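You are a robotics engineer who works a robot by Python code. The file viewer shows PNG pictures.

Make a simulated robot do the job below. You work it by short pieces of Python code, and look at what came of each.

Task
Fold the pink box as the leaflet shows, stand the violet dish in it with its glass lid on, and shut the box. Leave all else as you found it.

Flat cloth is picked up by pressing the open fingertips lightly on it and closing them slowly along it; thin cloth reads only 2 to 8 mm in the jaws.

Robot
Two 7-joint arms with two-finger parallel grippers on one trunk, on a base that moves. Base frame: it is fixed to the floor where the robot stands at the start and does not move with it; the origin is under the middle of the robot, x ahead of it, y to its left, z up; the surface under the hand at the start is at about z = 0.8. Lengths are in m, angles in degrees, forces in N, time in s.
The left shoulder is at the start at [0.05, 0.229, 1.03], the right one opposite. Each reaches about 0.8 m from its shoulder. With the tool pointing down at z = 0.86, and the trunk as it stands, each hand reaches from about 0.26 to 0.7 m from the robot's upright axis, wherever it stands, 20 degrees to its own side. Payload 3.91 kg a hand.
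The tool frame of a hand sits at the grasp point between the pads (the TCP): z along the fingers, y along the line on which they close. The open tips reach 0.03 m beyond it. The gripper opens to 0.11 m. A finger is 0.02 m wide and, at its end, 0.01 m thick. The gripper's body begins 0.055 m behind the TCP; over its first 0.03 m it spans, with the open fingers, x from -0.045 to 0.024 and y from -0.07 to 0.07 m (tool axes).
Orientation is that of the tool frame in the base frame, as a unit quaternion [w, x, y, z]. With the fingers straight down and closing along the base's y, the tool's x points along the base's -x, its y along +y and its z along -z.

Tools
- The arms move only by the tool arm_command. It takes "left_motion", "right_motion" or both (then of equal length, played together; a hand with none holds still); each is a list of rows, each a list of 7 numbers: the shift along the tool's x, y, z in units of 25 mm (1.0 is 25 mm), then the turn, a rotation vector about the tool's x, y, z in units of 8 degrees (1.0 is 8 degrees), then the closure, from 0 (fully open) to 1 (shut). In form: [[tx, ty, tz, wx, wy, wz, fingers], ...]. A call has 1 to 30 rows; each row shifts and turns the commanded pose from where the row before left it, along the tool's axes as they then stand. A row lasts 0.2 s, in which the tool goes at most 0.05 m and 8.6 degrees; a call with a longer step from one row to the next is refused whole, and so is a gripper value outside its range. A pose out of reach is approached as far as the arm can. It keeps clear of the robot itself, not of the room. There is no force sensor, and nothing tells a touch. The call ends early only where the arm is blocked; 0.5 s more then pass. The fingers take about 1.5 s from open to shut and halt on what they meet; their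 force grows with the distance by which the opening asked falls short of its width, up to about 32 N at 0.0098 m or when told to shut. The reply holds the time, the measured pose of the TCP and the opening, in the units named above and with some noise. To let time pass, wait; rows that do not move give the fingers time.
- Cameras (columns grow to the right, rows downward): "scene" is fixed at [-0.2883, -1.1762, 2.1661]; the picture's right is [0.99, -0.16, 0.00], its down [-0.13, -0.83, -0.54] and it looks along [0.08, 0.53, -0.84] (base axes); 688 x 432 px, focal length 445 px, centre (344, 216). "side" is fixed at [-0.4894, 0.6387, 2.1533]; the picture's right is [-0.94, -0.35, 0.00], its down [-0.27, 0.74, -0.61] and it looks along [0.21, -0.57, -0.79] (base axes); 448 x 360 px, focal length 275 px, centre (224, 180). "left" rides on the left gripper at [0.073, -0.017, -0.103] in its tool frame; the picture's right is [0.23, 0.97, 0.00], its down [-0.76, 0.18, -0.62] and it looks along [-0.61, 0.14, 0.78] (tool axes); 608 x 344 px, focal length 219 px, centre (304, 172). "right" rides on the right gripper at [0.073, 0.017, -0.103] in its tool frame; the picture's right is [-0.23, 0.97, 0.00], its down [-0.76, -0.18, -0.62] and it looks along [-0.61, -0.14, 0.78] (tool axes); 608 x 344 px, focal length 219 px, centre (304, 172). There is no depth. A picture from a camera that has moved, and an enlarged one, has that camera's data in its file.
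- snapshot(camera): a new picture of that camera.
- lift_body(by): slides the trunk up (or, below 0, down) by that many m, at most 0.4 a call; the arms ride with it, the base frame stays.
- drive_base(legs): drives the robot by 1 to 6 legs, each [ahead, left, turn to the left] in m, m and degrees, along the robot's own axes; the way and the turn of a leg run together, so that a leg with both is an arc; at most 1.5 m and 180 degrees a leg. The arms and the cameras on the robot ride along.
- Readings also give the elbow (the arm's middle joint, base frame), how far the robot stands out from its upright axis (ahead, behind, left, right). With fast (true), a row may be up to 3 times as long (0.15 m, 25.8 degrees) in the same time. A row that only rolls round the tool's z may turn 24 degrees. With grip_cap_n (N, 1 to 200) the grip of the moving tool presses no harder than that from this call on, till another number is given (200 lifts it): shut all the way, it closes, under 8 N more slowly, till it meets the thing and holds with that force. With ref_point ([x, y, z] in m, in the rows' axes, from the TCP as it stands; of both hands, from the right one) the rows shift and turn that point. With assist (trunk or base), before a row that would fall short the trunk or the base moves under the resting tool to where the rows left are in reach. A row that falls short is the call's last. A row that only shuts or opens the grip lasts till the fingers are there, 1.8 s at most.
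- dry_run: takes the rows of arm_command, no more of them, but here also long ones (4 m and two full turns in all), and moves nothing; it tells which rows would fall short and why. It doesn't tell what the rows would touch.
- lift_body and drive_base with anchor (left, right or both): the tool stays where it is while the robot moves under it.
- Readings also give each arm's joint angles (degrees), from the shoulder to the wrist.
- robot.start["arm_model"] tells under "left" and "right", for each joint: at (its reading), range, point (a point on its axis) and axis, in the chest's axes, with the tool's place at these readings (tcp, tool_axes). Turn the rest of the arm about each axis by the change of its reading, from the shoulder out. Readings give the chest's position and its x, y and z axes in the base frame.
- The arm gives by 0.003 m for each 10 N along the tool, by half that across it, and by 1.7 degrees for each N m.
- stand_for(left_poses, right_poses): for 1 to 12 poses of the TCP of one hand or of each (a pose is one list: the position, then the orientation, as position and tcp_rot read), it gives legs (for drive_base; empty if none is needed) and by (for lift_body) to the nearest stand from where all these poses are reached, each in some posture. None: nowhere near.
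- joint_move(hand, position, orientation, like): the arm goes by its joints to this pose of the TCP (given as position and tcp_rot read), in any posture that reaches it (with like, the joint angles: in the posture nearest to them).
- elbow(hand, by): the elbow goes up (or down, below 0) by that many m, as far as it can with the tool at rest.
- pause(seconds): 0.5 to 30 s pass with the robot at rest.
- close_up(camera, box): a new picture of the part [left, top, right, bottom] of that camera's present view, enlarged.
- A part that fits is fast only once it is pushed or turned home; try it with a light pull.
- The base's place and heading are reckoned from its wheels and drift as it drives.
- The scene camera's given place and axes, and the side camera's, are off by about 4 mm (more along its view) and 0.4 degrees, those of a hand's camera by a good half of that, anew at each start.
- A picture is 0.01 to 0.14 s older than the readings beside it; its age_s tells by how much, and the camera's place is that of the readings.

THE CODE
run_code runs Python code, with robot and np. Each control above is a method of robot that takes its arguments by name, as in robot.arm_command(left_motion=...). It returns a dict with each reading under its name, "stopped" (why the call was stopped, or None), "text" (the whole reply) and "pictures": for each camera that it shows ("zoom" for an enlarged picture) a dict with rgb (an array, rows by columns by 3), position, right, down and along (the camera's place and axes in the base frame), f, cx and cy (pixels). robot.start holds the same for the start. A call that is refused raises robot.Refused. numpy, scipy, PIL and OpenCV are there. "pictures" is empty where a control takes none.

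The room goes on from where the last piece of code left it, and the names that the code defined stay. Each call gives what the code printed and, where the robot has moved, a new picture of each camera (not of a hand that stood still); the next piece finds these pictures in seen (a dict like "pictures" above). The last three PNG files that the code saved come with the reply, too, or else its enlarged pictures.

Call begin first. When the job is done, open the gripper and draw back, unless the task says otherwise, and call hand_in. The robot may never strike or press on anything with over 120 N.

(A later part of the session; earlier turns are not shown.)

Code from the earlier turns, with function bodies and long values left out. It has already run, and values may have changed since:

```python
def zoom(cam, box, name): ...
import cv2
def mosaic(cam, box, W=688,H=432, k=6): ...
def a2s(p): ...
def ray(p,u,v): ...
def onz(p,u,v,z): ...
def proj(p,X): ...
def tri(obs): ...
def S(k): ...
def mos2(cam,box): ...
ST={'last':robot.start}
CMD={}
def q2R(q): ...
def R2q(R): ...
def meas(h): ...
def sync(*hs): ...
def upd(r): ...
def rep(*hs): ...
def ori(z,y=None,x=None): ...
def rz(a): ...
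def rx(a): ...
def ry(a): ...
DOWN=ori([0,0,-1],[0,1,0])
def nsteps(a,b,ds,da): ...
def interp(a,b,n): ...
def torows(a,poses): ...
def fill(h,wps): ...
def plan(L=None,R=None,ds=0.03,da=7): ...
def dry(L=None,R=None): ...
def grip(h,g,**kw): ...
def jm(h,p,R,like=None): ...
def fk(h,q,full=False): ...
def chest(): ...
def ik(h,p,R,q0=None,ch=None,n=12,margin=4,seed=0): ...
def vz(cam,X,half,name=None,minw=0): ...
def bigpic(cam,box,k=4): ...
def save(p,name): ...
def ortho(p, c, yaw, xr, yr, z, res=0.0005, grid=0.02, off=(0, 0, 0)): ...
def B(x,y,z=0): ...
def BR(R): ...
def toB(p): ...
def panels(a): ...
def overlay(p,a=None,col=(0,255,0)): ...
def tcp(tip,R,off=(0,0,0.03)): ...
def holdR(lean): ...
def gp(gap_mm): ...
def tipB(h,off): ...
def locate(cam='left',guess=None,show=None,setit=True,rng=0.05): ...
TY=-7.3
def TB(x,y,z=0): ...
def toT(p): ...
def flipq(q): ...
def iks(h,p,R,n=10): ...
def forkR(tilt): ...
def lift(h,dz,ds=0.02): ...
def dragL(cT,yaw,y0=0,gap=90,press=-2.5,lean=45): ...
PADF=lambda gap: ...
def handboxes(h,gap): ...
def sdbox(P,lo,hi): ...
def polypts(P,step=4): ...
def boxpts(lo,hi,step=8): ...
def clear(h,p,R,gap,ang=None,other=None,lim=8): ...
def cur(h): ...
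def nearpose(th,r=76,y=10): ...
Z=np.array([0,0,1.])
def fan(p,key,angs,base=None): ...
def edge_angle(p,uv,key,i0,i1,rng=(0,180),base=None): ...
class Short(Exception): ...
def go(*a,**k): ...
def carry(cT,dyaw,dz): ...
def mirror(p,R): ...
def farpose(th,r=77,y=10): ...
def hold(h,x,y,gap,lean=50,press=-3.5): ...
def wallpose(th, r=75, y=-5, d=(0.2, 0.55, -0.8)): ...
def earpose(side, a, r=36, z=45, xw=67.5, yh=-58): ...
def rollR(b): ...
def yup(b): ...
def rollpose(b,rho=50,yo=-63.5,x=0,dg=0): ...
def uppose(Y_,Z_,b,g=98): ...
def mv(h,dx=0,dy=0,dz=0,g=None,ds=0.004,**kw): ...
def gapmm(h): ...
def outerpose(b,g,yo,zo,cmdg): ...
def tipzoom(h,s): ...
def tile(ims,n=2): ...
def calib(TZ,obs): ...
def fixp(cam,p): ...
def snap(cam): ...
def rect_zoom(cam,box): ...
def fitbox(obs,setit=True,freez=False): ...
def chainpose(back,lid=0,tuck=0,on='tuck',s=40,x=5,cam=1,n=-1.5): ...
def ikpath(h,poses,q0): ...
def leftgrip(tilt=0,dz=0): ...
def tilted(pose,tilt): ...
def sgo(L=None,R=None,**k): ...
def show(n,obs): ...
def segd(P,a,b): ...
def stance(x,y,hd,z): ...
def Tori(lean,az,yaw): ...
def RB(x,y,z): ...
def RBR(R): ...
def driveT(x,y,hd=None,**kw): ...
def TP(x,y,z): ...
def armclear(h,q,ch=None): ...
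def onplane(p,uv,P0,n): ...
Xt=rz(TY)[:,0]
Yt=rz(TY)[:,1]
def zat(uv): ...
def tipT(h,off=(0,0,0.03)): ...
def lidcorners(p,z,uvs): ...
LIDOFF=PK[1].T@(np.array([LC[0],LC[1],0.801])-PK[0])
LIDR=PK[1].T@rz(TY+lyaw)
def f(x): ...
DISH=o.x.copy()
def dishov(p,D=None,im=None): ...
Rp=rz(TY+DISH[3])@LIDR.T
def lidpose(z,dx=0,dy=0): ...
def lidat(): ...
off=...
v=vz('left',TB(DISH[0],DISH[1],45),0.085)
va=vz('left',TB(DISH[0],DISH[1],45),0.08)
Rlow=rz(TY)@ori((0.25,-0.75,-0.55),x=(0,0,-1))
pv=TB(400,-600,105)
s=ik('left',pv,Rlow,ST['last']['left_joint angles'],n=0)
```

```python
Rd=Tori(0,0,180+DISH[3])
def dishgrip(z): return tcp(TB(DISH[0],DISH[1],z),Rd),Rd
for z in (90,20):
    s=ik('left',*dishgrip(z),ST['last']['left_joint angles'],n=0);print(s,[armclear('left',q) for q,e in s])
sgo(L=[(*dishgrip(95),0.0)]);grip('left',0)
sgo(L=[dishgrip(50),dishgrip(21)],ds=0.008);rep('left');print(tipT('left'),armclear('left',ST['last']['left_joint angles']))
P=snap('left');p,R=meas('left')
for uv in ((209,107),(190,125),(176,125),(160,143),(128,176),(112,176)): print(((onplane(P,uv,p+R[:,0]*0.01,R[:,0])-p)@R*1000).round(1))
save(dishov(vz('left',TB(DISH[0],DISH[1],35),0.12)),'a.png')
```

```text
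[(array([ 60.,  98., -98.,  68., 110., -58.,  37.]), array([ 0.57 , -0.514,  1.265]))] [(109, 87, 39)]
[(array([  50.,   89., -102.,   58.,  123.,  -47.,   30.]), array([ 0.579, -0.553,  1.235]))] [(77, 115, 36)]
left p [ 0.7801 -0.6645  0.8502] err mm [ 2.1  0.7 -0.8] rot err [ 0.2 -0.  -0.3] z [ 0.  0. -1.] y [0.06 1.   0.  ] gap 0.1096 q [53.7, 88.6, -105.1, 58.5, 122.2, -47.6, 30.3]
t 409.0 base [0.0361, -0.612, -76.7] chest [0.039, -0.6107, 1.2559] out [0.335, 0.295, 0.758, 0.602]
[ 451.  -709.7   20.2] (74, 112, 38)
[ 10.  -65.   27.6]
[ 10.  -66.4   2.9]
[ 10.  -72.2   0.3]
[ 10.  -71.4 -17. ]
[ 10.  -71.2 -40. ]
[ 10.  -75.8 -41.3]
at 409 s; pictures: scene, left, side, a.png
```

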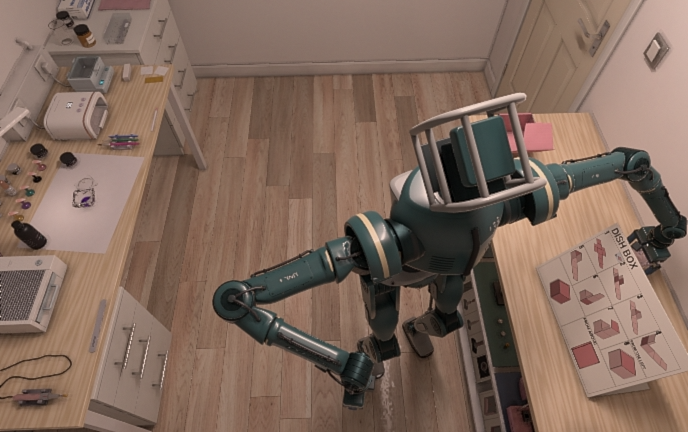

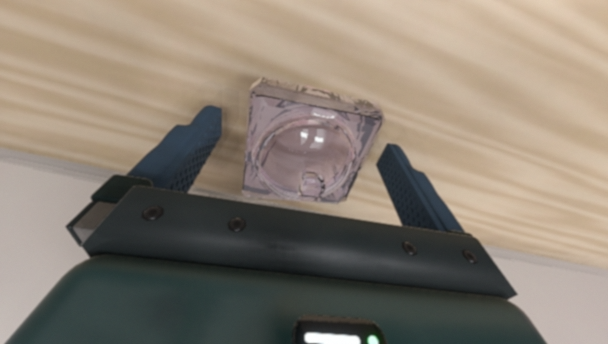

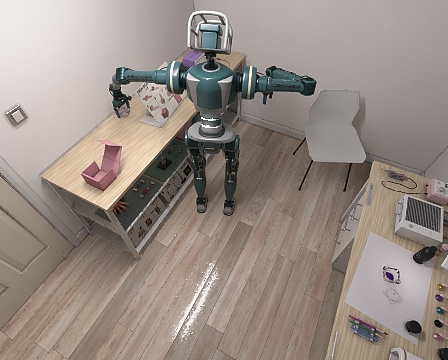

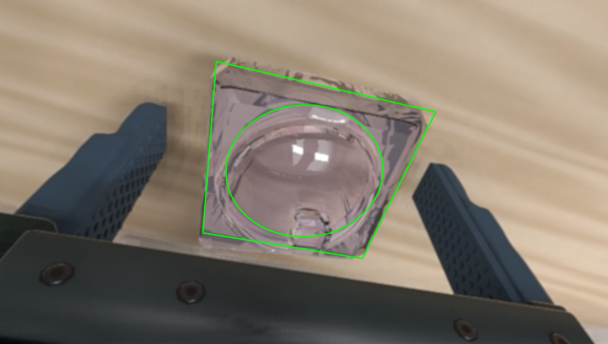

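```python
go(L=[(CMD['left'][0]-0.0012*Xt-0.0005*Yt,)])
grip('left',gp(80),grip_cap_n=6);grip('left',1,grip_cap_n=6);print(gapmm('left'));grip('left',1,grip_cap_n=20);rep('left');PD=meas('left');print(tipT('left'))
go(L=[(CMD['left'][0]+0.015*Z,)],ds=0.004);upd(robot.pause(seconds=0.5));rep('left')
save(vz('left',TB(DISH[0],DISH[1],50),0.1),'a.png');save(vz('side',TB(DISH[0],DISH[1],45),0.1),'b.png')
```

```text
73.3
left p [ 0.7778 -0.6643  0.8517] err mm [1.  1.2 0.7] rot err [ 0.1 -0.1 -0.2] z [ 0.  0. -1.] y [0.06 1.   0.  ] gap 0.0733 q [53.8, 88.9, -104.9, 58.7, 122.0, -47.7, 30.5]
t 414.1 base [0.0361, -0.612, -76.7] chest [0.0389, -0.6107, 1.2559] out [0.335, 0.295, 0.758, 0.602]
[ 448.8 -709.9   21.7]
left p [ 0.7785 -0.6655  0.867 ] err mm [1.7 0.  1. ] rot err [ 0.1 -0.1 -0.2] z [ 0.  0. -1.] y [0.06 1.   0.  ] gap 0.0733 q [55.0, 91.3, -103.2, 61.2, 118.8, -49.6, 32.2]
t 415.8 base [0.0361, -0.612, -76.7] chest [0.0392, -0.6108, 1.2558] out [0.335, 0.295, 0.758, 0.602]
at 416 s; pictures: scene, left, side, a.png, b.png
```

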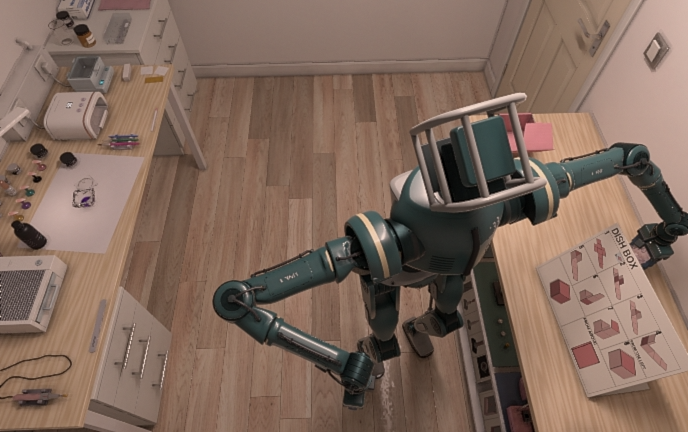

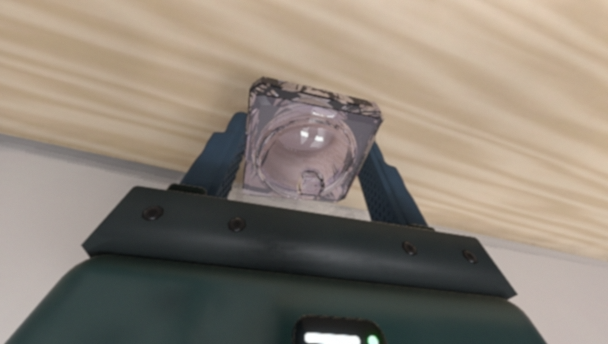

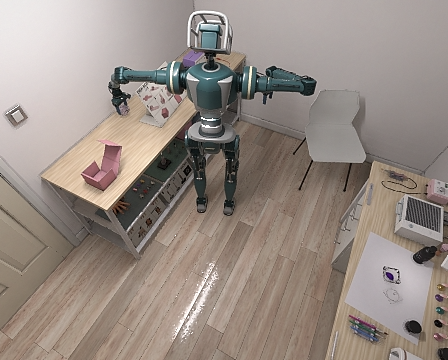

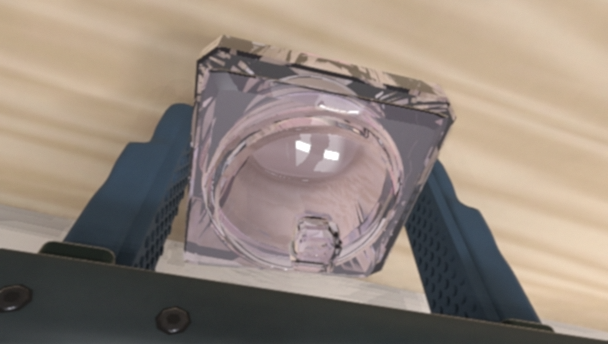

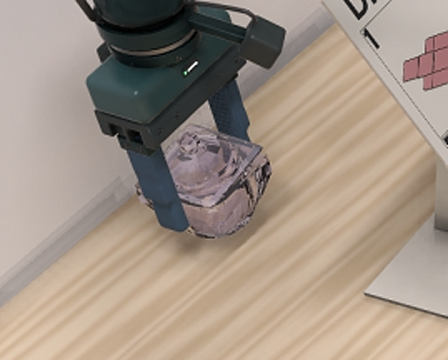

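```python
sgo(L=[(tcp(TB(449,-700,75),Rd),Rd),(tcp(TB(425,-610,80),Rd),Rd)],ds=0.012);print(armclear('left',ST['last']['left_joint angles']))
driveT(-297,-450,anchor='left');print(armclear('left',ST['last']['left_joint angles']),tipT('left'))
R1=Tori(0,0,130)
sgo(L=[(tcp(TB(330,-570,85),Rd),Tori(0,0,170)),(tcp(TB(75,-580,85),R1),R1)],ds=0.015,da=4);rep('left');print(armclear('left',ST['last']['left_joint angles']),toT(ST['last']['left_elbow']))
```

```text
(136, 95, 60)
base T [-297.4 -440.3] -69.10000000000001
(149, 97, 64) [ 424.7 -605.4   80.7]
left p [ 0.4235 -0.4871  0.9154] err mm [-0.1  0.8  0.4] rot err [-0.3  0.   0.1] z [-0. -0. -1.] y [ 0.84  0.54 -0.  ] gap 0.0733 q [50.8, 81.3, -87.2, 135.6, 58.7, -70.0, 78.9]
t 430.8 base [0.072, -0.302, -76.4] chest [0.0705, -0.3065, 1.2591] out [0.335, 0.295, 0.594, 0.602]
(192, 147, 384) [ 234.7 -354.4  420.3]
at 431 s; pictures: scene, right, left, side
```

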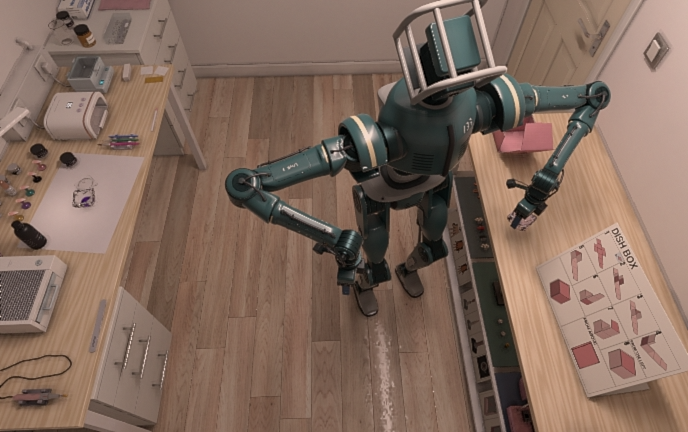

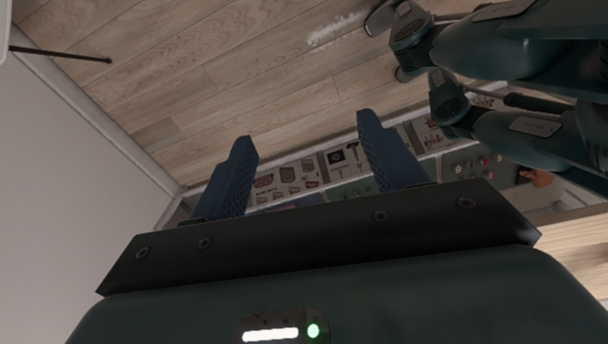

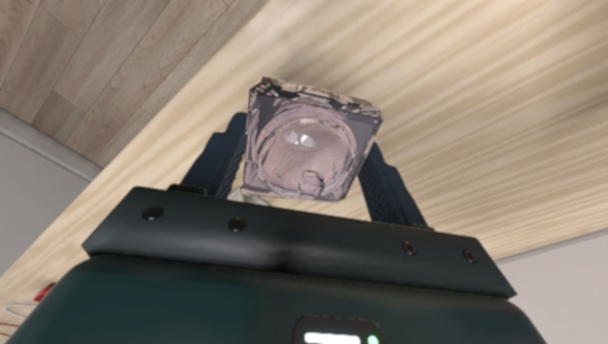

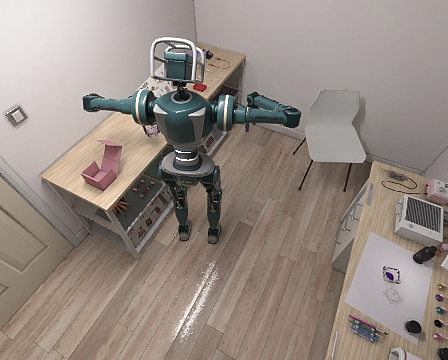

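```python
driveT(-375,-430);save(vz('left',meas('left')[0],0.08),'a.png')
driveT(-375,-130);print(tipT('left'))
driveT(-375,-130,0);rep();save(vz('left',meas('left')[0],0.08),'b.png')
```

```text
base T [-375.4 -434.5] -69.10000000000001
base T [-378.8 -136.7] -68.5
[  -3.1 -263.5   87.4]
base T [-379.5 -126.7] 1.2000000000000002
left p [0.3191 0.2894 0.9165] err mm [0. 0. 0.] rot err [0. 0. 0.] z [ 0.  0. -1.] y [-0.23  0.97 -0.  ] gap 0.0733 q [50.8, 81.3, -87.2, 135.6, 58.7, -70.0, 78.9]
right p [ 0.2678 -0.3545  1.0107] err mm [0. 0. 0.] rot err [0. 0. 0.] z [-0.01 -0.   -1.  ] y [-0.81  0.59  0.  ] gap 0.0696 q [70.9, 93.1, -85.9, 137.2, 79.6, -79.4, -14.7]
t 438.2 base [0.0304, 0.0194, -6.1] chest [0.032, 0.0187, 1.2604] out [0.335, 0.295, 0.594, 0.602]
at 438 s; pictures: scene, right, left, side, a.png, b.png
```

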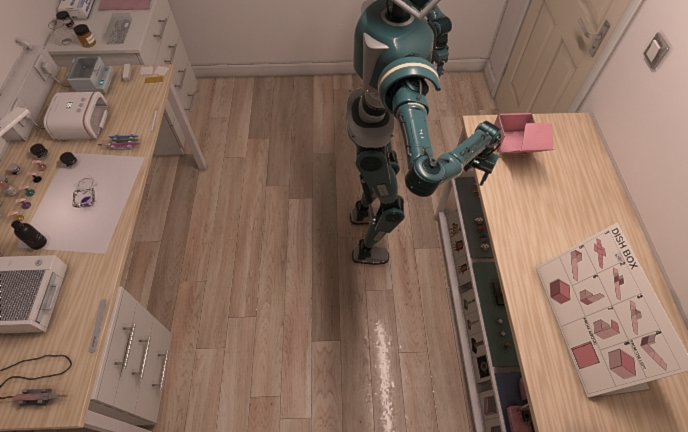

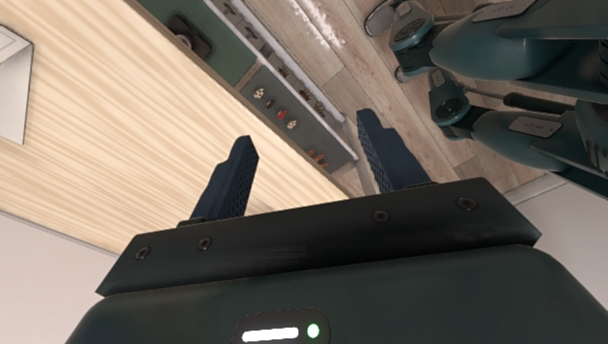

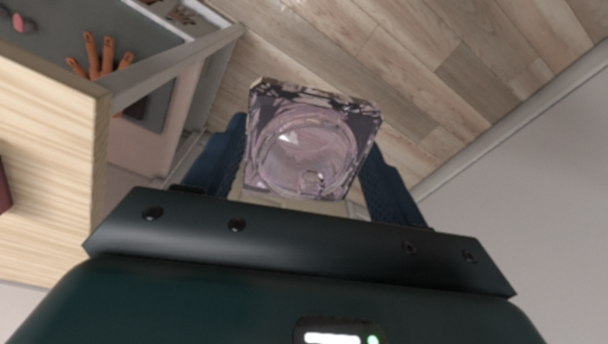

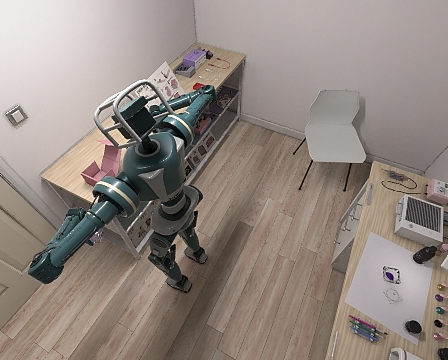

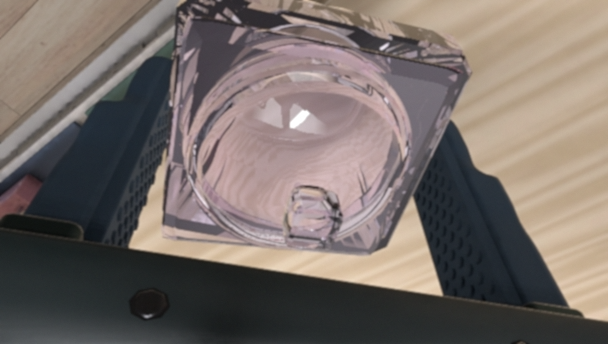

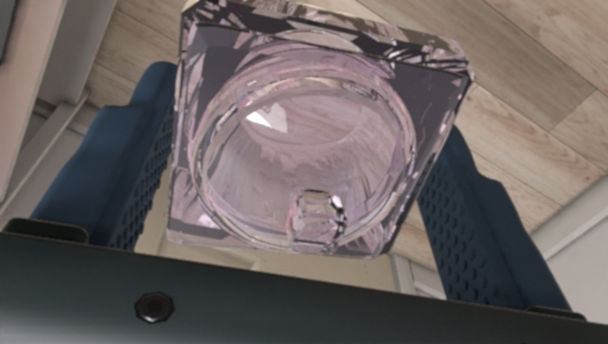

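```python
upd(robot.lift_body(by=-0.06));sync()
Rl=Tori(0,0,120)
Rr=RBR(ori((np.cos(np.radians(48)),np.sin(np.radians(48)),0),x=(1,-1,0)))
sgo(L=[(RB(0.36,0.22,0.96),Tori(0,0,160)),(RB(0.42,0.13,0.97),Rl)],ds=0.015,da=4)
sgo(R=[(RB(0.32,-0.27,0.95),RBR(rz(90)@DOWN)),(RB(0.36,-0.15,0.96),RBR(rz(48)@ry(-45)@rz(90)@DOWN)),(RB(0.37,-0.05,0.98),Rr)]);rep()
pl=meas('left')[0]
v=vz('right',pl+[0,0,-0.005],0.065,'a.png');print(v['position'],pl)
```

```text
left p [0.4617 0.1035 0.968 ] err mm [ 0.1 -1.3 -2. ] rot err [ 0.1 -0.1  0.1] z [ 0.  0. -1.] y [0.92 0.39 0.  ] gap 0.0733 q [75.2, 38.0, -79.6, 109.5, 79.3, -94.9, 8.8]
right p [ 0.3931 -0.068   0.9792] err mm [ 0.1  1.  -0.8] rot err [-0.  -0.3 -0.2] z [0.75 0.67 0.  ] y [ 0. -0. -1.] gap 0.0696 q [6.5, 48.0, -51.2, 130.0, -47.3, -13.6, -9.8]
t 449.1 base [0.0303, 0.0194, -6.1] chest [0.0305, 0.0182, 1.1985] out [0.481, 0.295, 0.467, 0.519]
[ 0.3648 -0.189   0.9613] [0.4617 0.1035 0.968 ]
at 449 s; pictures: scene, right, left, side, a.png
```

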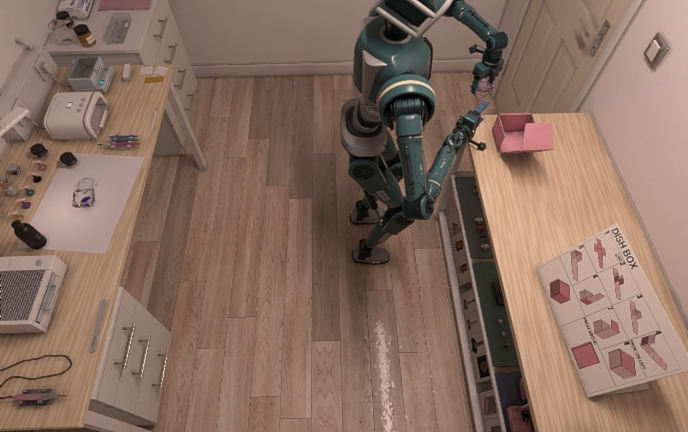

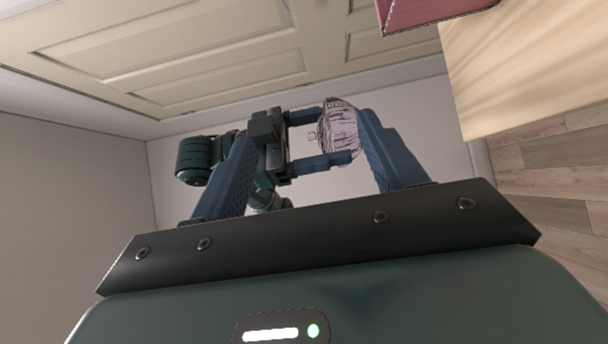

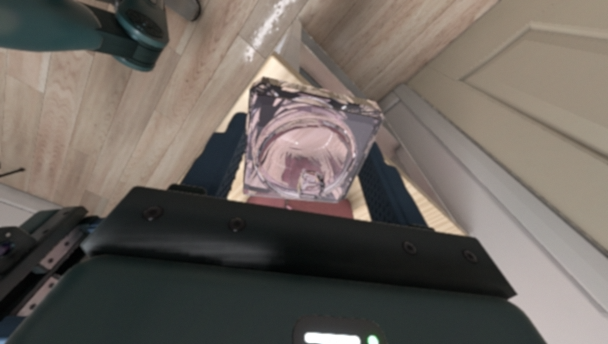

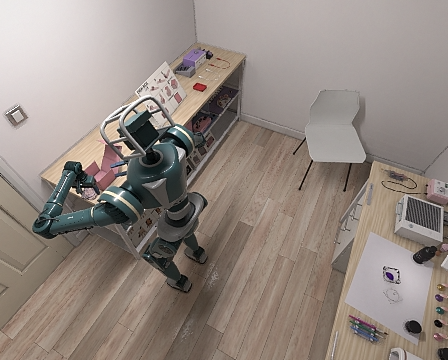

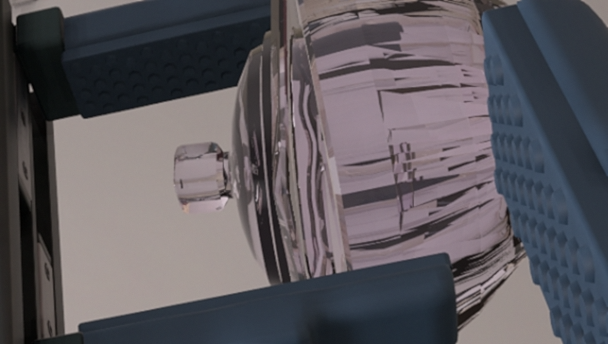

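```python
go(R=[(CMD['right'][0]+[0,0.015,-0.004],None,0.0)]);grip('right',0)
def upright(p,c,half=(0.06,0.045),res=0.0001):
    d=c-p['position'];d[2]=0;d/=np.linalg.norm(d);rt=np.array([d[1],-d[0],0])
    U,V=np.meshgrid(np.arange(-half[0],half[0],res),np.arange(half[1],-half[1],-res))
    uv=proj(p,c+U[...,None]*rt+V[...,None]*Z).astype(np.float32)-0.5
    return cv2.remap(p['rgb'],uv[...,0],uv[...,1],cv2.INTER_CUBIC)
pl=meas('left')[0];u,v_=proj(snap('right'),pl)
P=bigpic('right',[int(u-45),int(v_-50),int(u+45),int(v_+50)],6);print(P['position'],pl)
save(upright(P,pl+[0,0,-0.011]),'a.png')
```

```text
[ 0.3652 -0.1743  0.9584] [0.4616 0.1035 0.968 ]
at 450 s; pictures: scene, right, side, a.png
```

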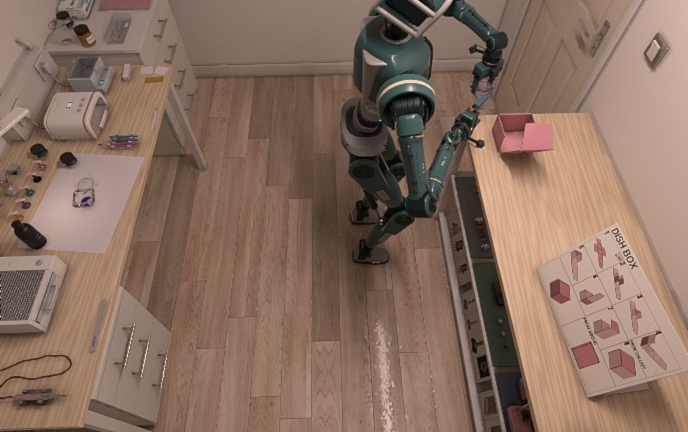

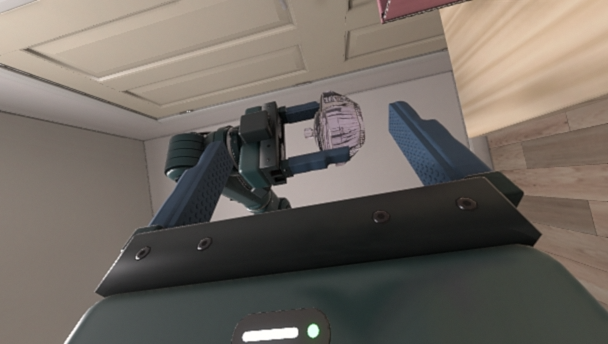

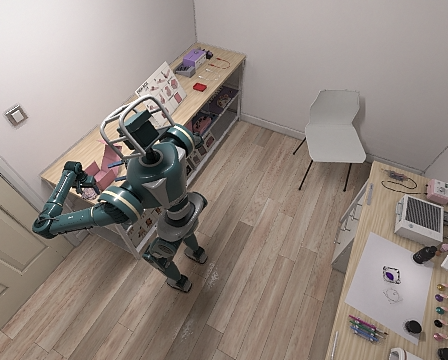

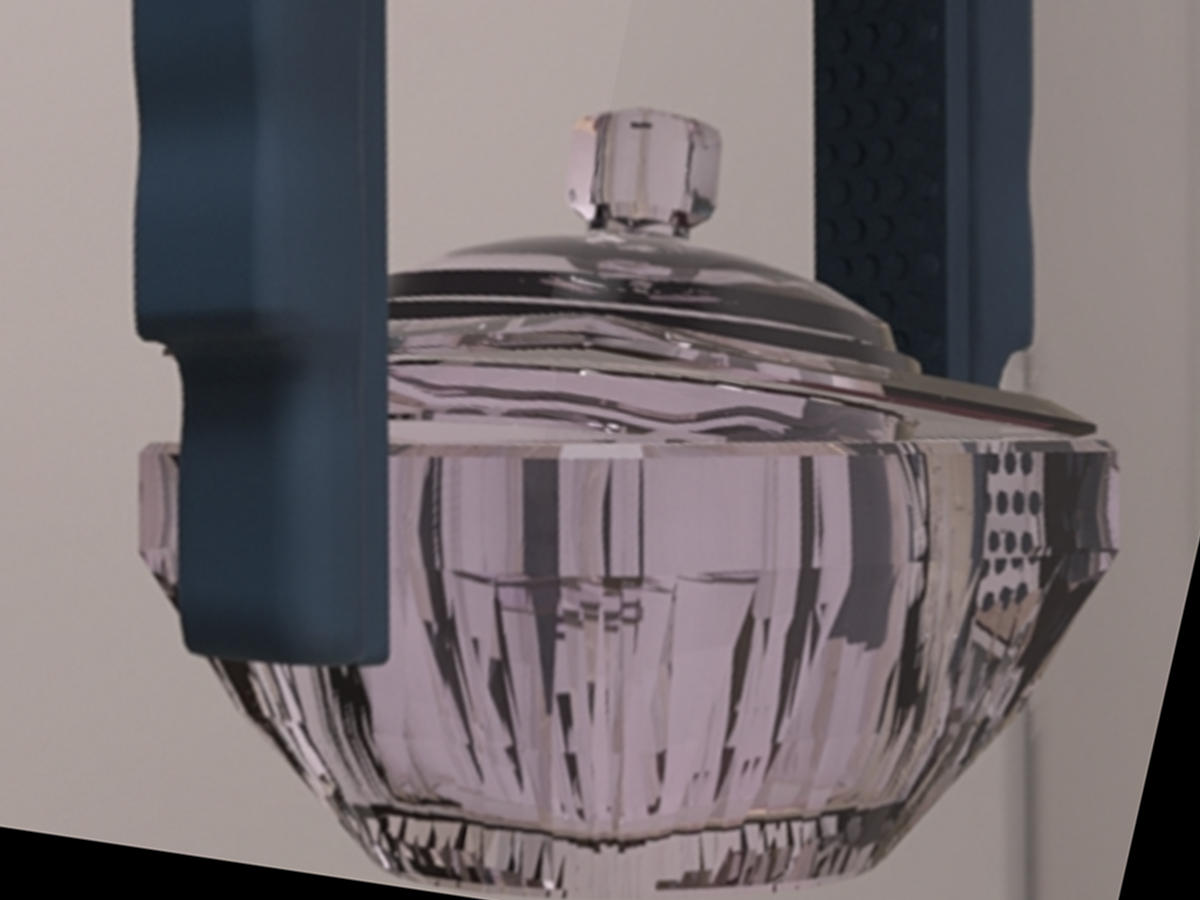

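```python
def sideview(name):
    pl=meas('left')[0];u,v_=proj(snap('right'),pl)
    P=bigpic('right',[int(u-45),int(v_-55),int(u+50),int(v_+50)],6);c=pl+[0,0,-0.011]
    d=c-P['position'];d[2]=0;d/=np.linalg.norm(d);R=meas('left')[1]
    print('view dir in tool',(R.T@d).round(2),'right in tool',(R.T@[d[1],-d[0],0]).round(2),'dz',P['position'][2]-c[2])
    save(upright(P,c,half=(0.055,0.04)),name)
go(L=[(None,Tori(0,0,79))],da=4);sideview('a.png')
go(L=[(None,Tori(0,0,20))],da=4);sideview('b.png');rep()
```

```text
view dir in tool [ 1.    0.01 -0.  ] right in tool [-0.01  1.   -0.  ] dz 0.002067301202458016
view dir in tool [ 0.53 -0.85  0.  ] right in tool [0.85 0.53 0.  ] dz 0.0016673012024580602
left p [0.4614 0.1044 0.9677] err mm [-0.2 -0.4 -2.3] rot err [0.  0.  0.2] z [ 0.  0. -1.] y [ 0.22 -0.97  0.  ] gap 0.0733 q [78.6, 38.6, -84.4, 109.7, 81.1, -91.6, -90.4]
right p [ 0.3916 -0.0545  0.9751] err mm [-1.4 -0.5 -0.9] rot err [-0.  -0.3 -0.2] z [0.75 0.67 0.  ] y [ 0. -0. -1.] gap 0.1095 q [9.2, 46.0, -55.6, 128.8, -49.8, -16.1, -8.6]
t 456.2 base [0.0303, 0.0194, -6.0] chest [0.0305, 0.0199, 1.2016] out [0.509, 0.295, 0.467, 0.511]
at 456 s; pictures: scene, left, side, a.png, b.png
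```

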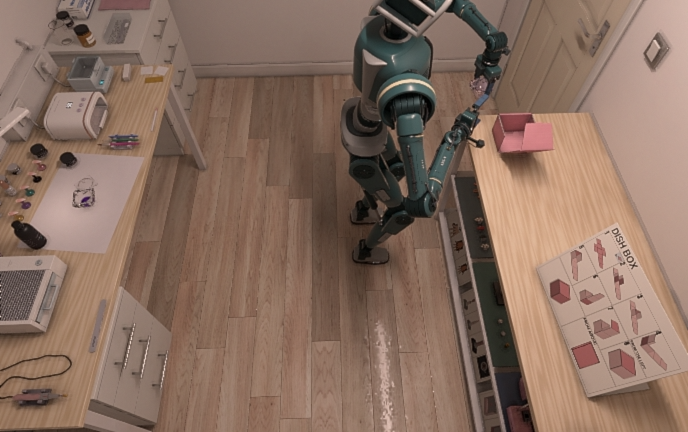

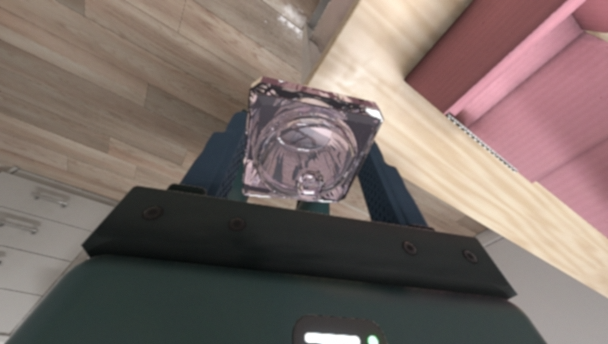

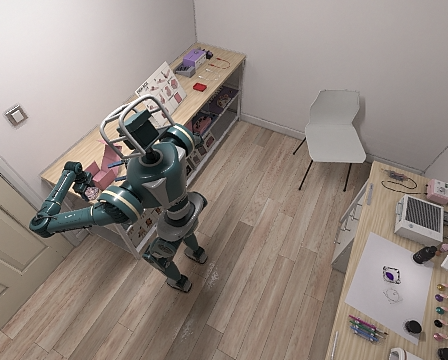

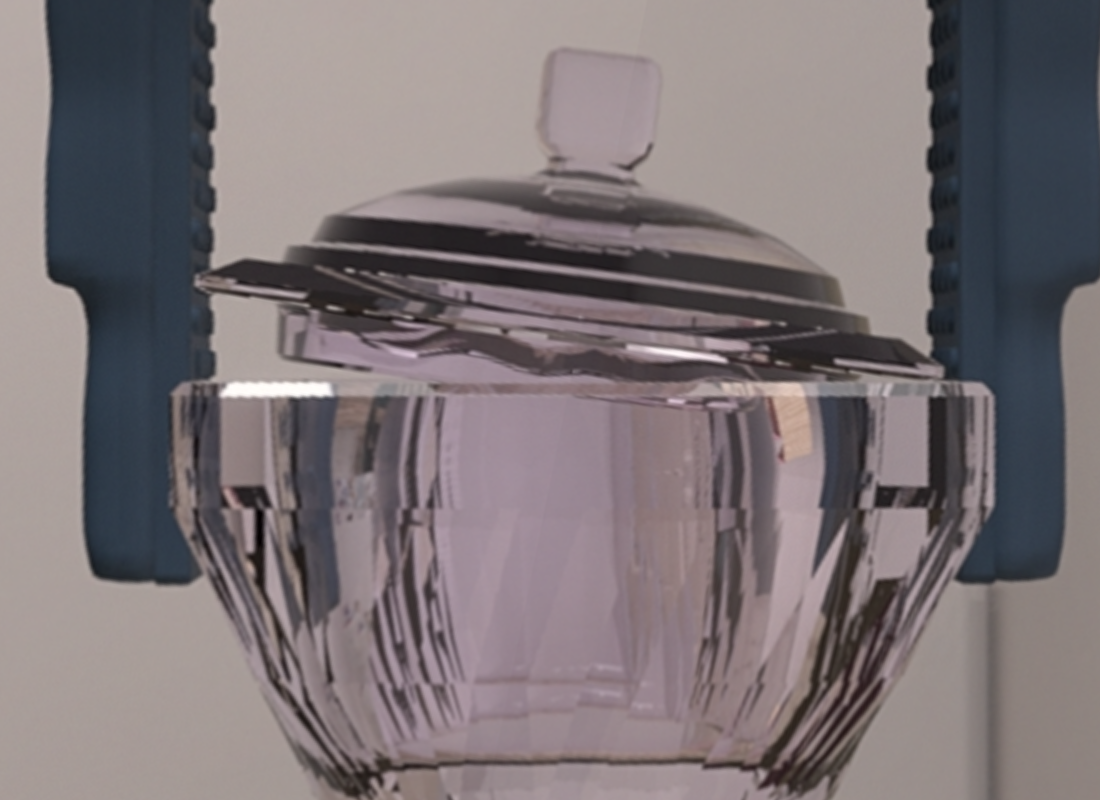

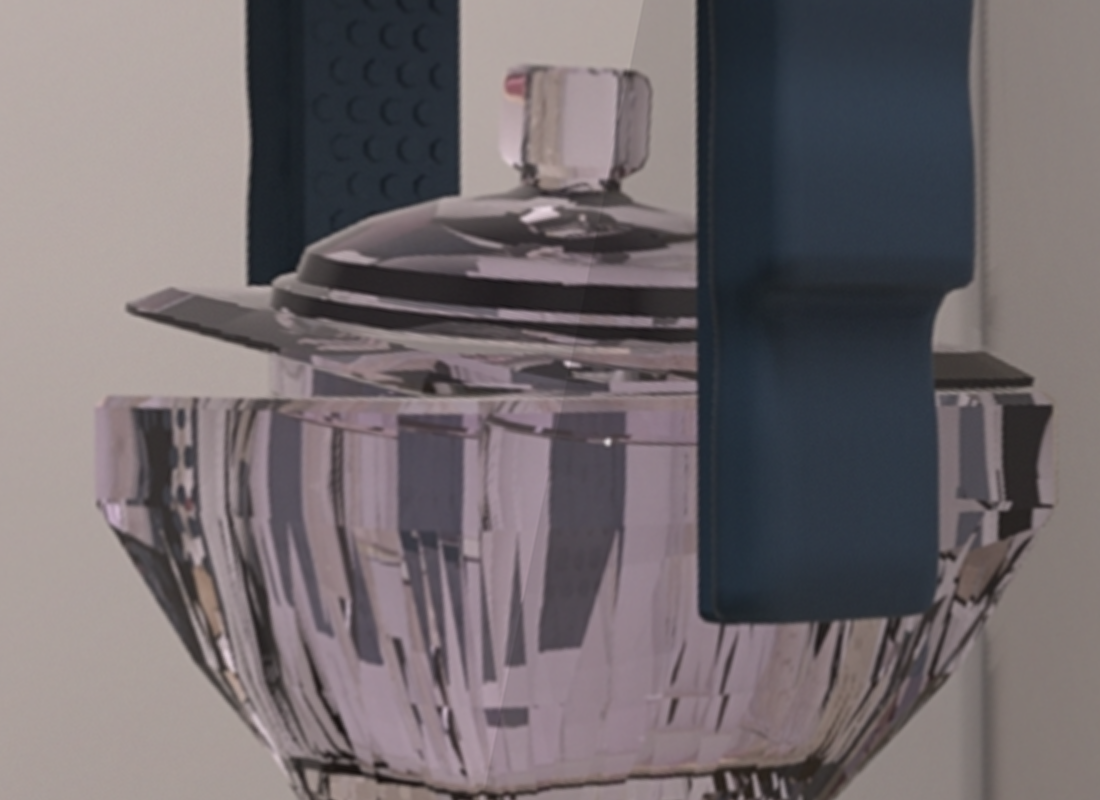

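```python
R79=Tori(0,0,79);go(L=[(None,R79)],da=4)
def sideview2(half=(0.055,0.04),res=0.0002):
    pl,R=meas('left');c=pl+R[:,2]*0.008;P=vz('right',c,0.105)
    U,V=np.meshgrid(np.arange(-half[0],half[0],res),np.arange(half[1],-half[1],-res))
    uv=proj(P,c+U[...,None]*R[:,1]-V[...,None]*R[:,2]).astype(np.float32)-0.5
    return cv2.remap(P['rgb'],uv[...,0],uv[...,1],cv2.INTER_CUBIC)
ims=[sideview2()]
for t in (10,17,24):
    sgo(L=[(None,R79@rx(t))],da=2);upd(robot.pause(seconds=0.8));ims.append(sideview2())
save(tile(ims),'a.png');rep('left')
```

```text
left p [0.4612 0.1037 0.9689] err mm [-0.4 -1.1 -1.1] rot err [-0.2 -0.1  0. ] z [-0.38  0.13 -0.91] y [ 0.87 -0.29 -0.4 ] gap 0.0733 q [81.1, 29.3, -88.2, 89.3, 100.2, -103.2, -40.5]
t 465.9 base [0.0303, 0.0194, -6.0] chest [0.0305, 0.0198, 1.2014] out [0.549, 0.295, 0.425, 0.511]
at 466 s; pictures: scene, left, side, a.png
```

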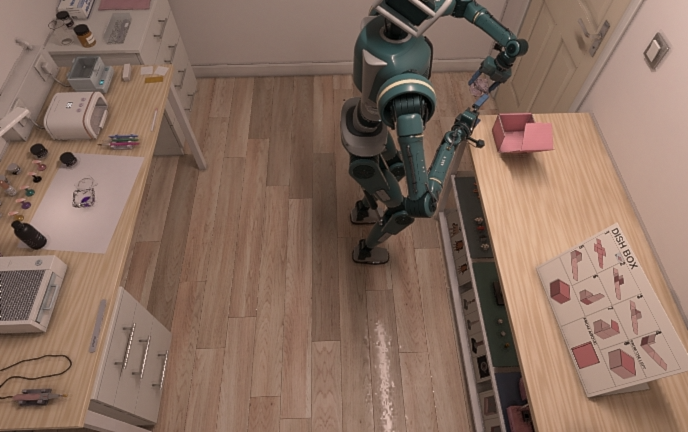

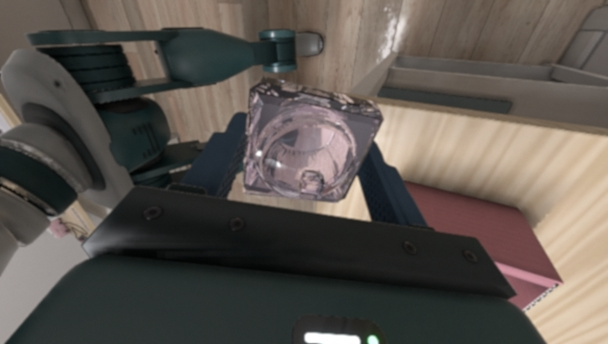

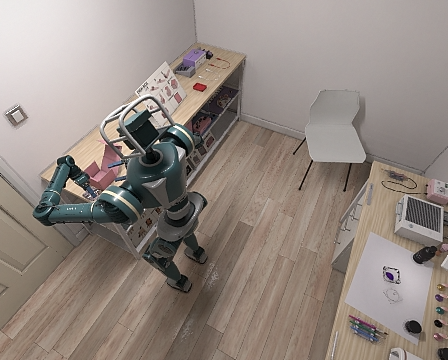

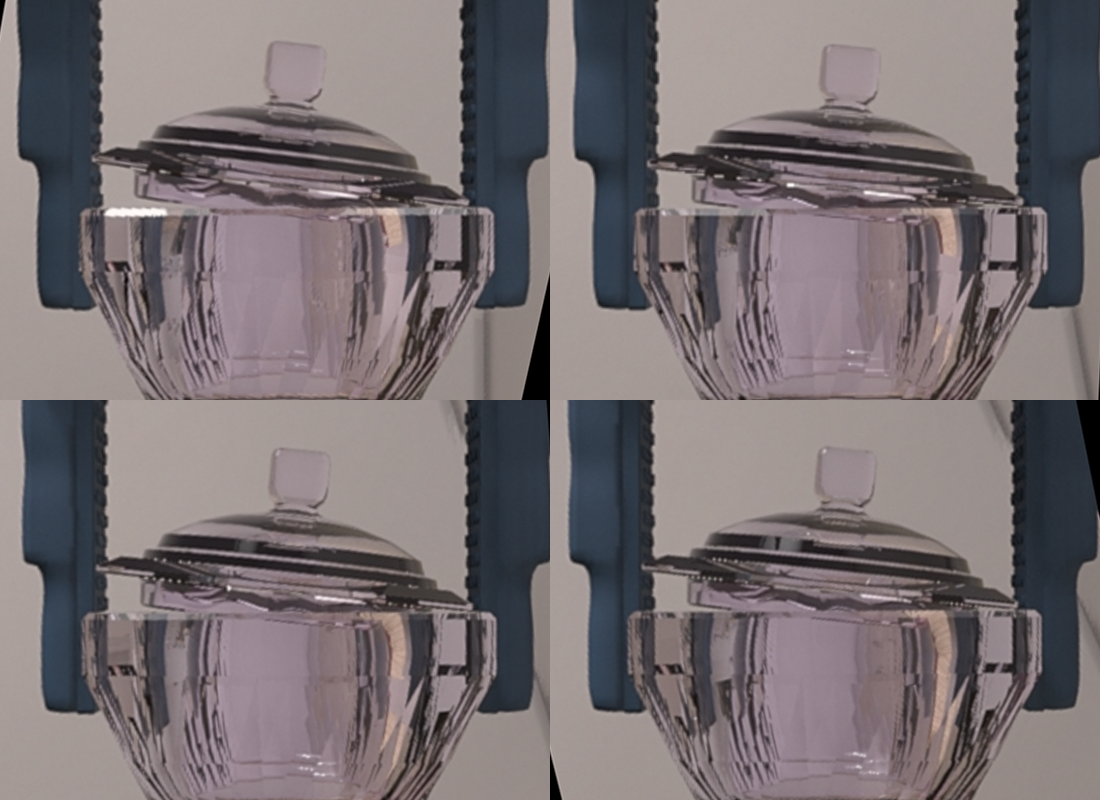

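```python
sgo(L=[(None,R79)],da=3);sideview('a.png')
go(L=[(None,Tori(0,0,169))],da=4);sideview('b.png')
save(vz('left',meas('left')[0],0.075),'c.png')
```

```text
view dir in tool [ 1.    0.01 -0.  ] right in tool [-0.01  1.    0.  ] dz 0.0018673012024580382
view dir in tool [-0.01  1.   -0.  ] right in tool [-1.   -0.01 -0.  ] dz 0.0005673012024580704
at 473 s; pictures: scene, left, side, a.png, b.png, c.png
```

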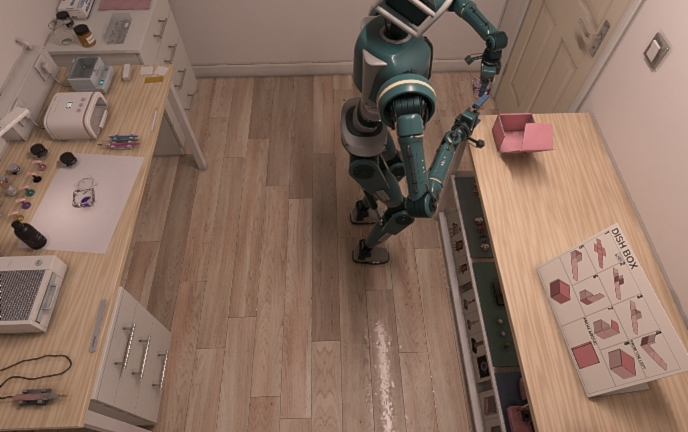

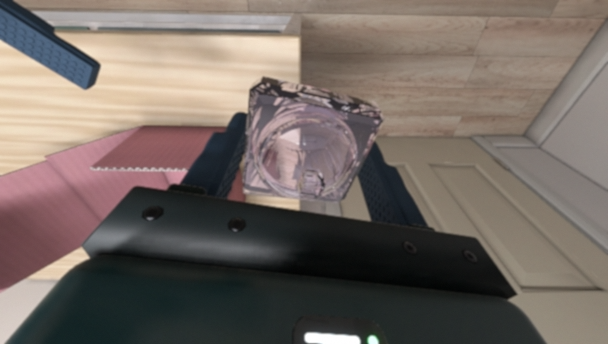

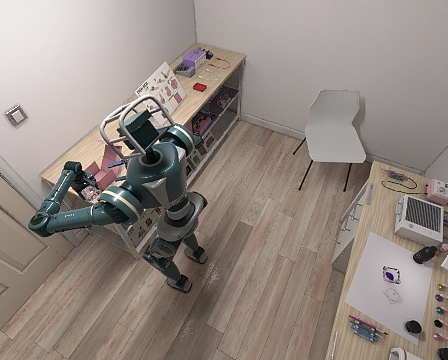

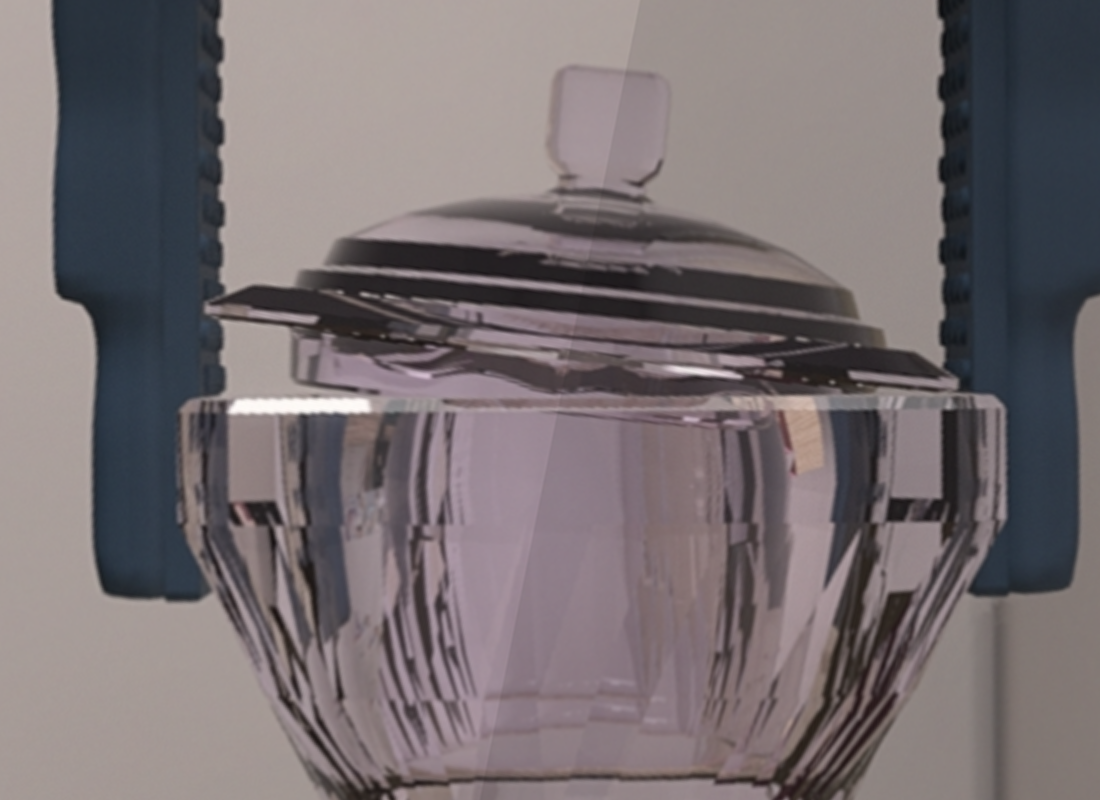

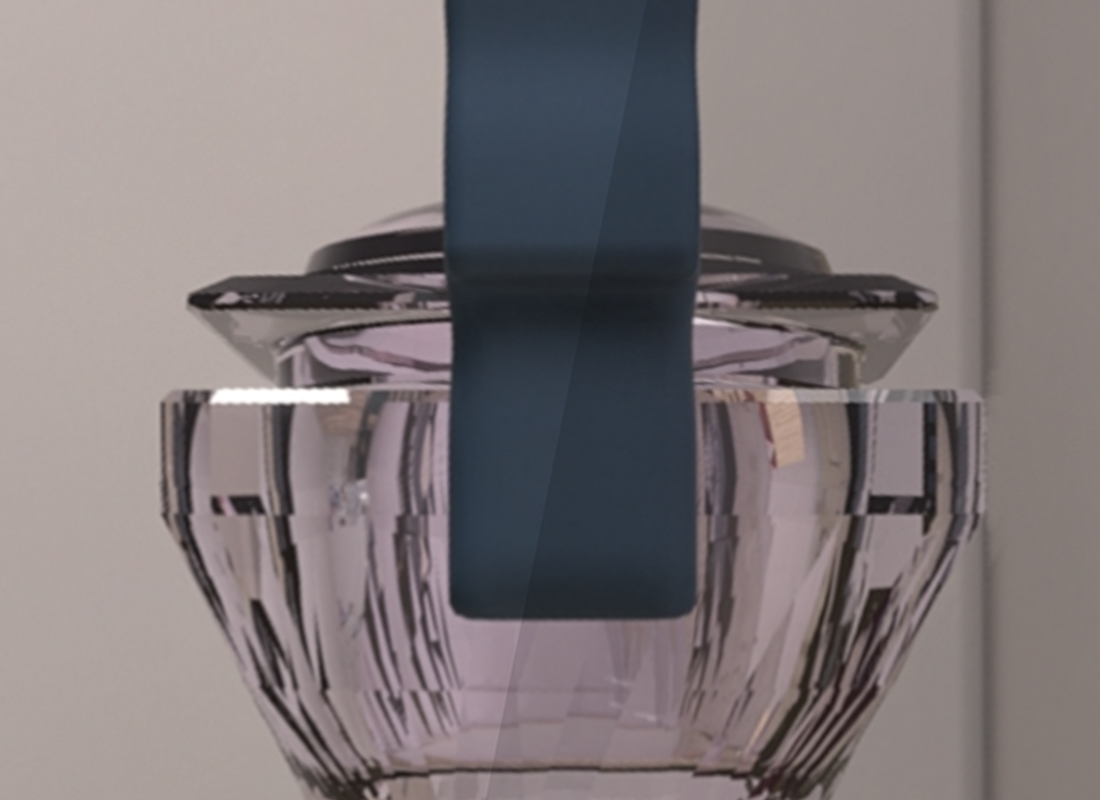

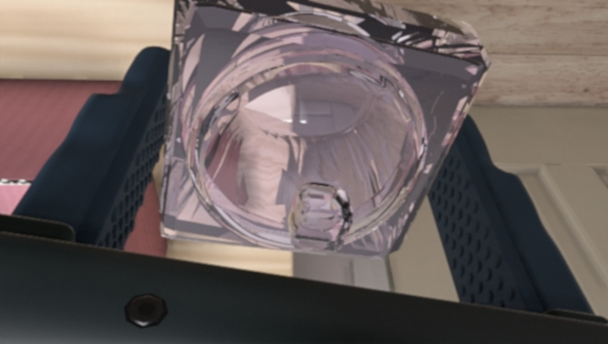

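```python
R169=Tori(0,0,169);ims=[]
for t in (25,35,45):
    sgo(L=[(None,R169@rx(t))],da=3);upd(robot.pause(seconds=1.0));ims.append(vz('left',meas('left')[0],0.075)['rgb'])
sgo(L=[(None,R169)],da=4);ims.append(vz('left',meas('left')[0],0.075)['rgb']);save(tile(ims),'a.png')
go(L=[(None,R79)],da=5);sideview('b.png')
```

```text
view dir in tool [ 1.    0.01 -0.  ] right in tool [-0.01  1.   -0.01] dz 0.0015673012024580713
at 488 s; pictures: scene, left, side, a.png, b.png
```

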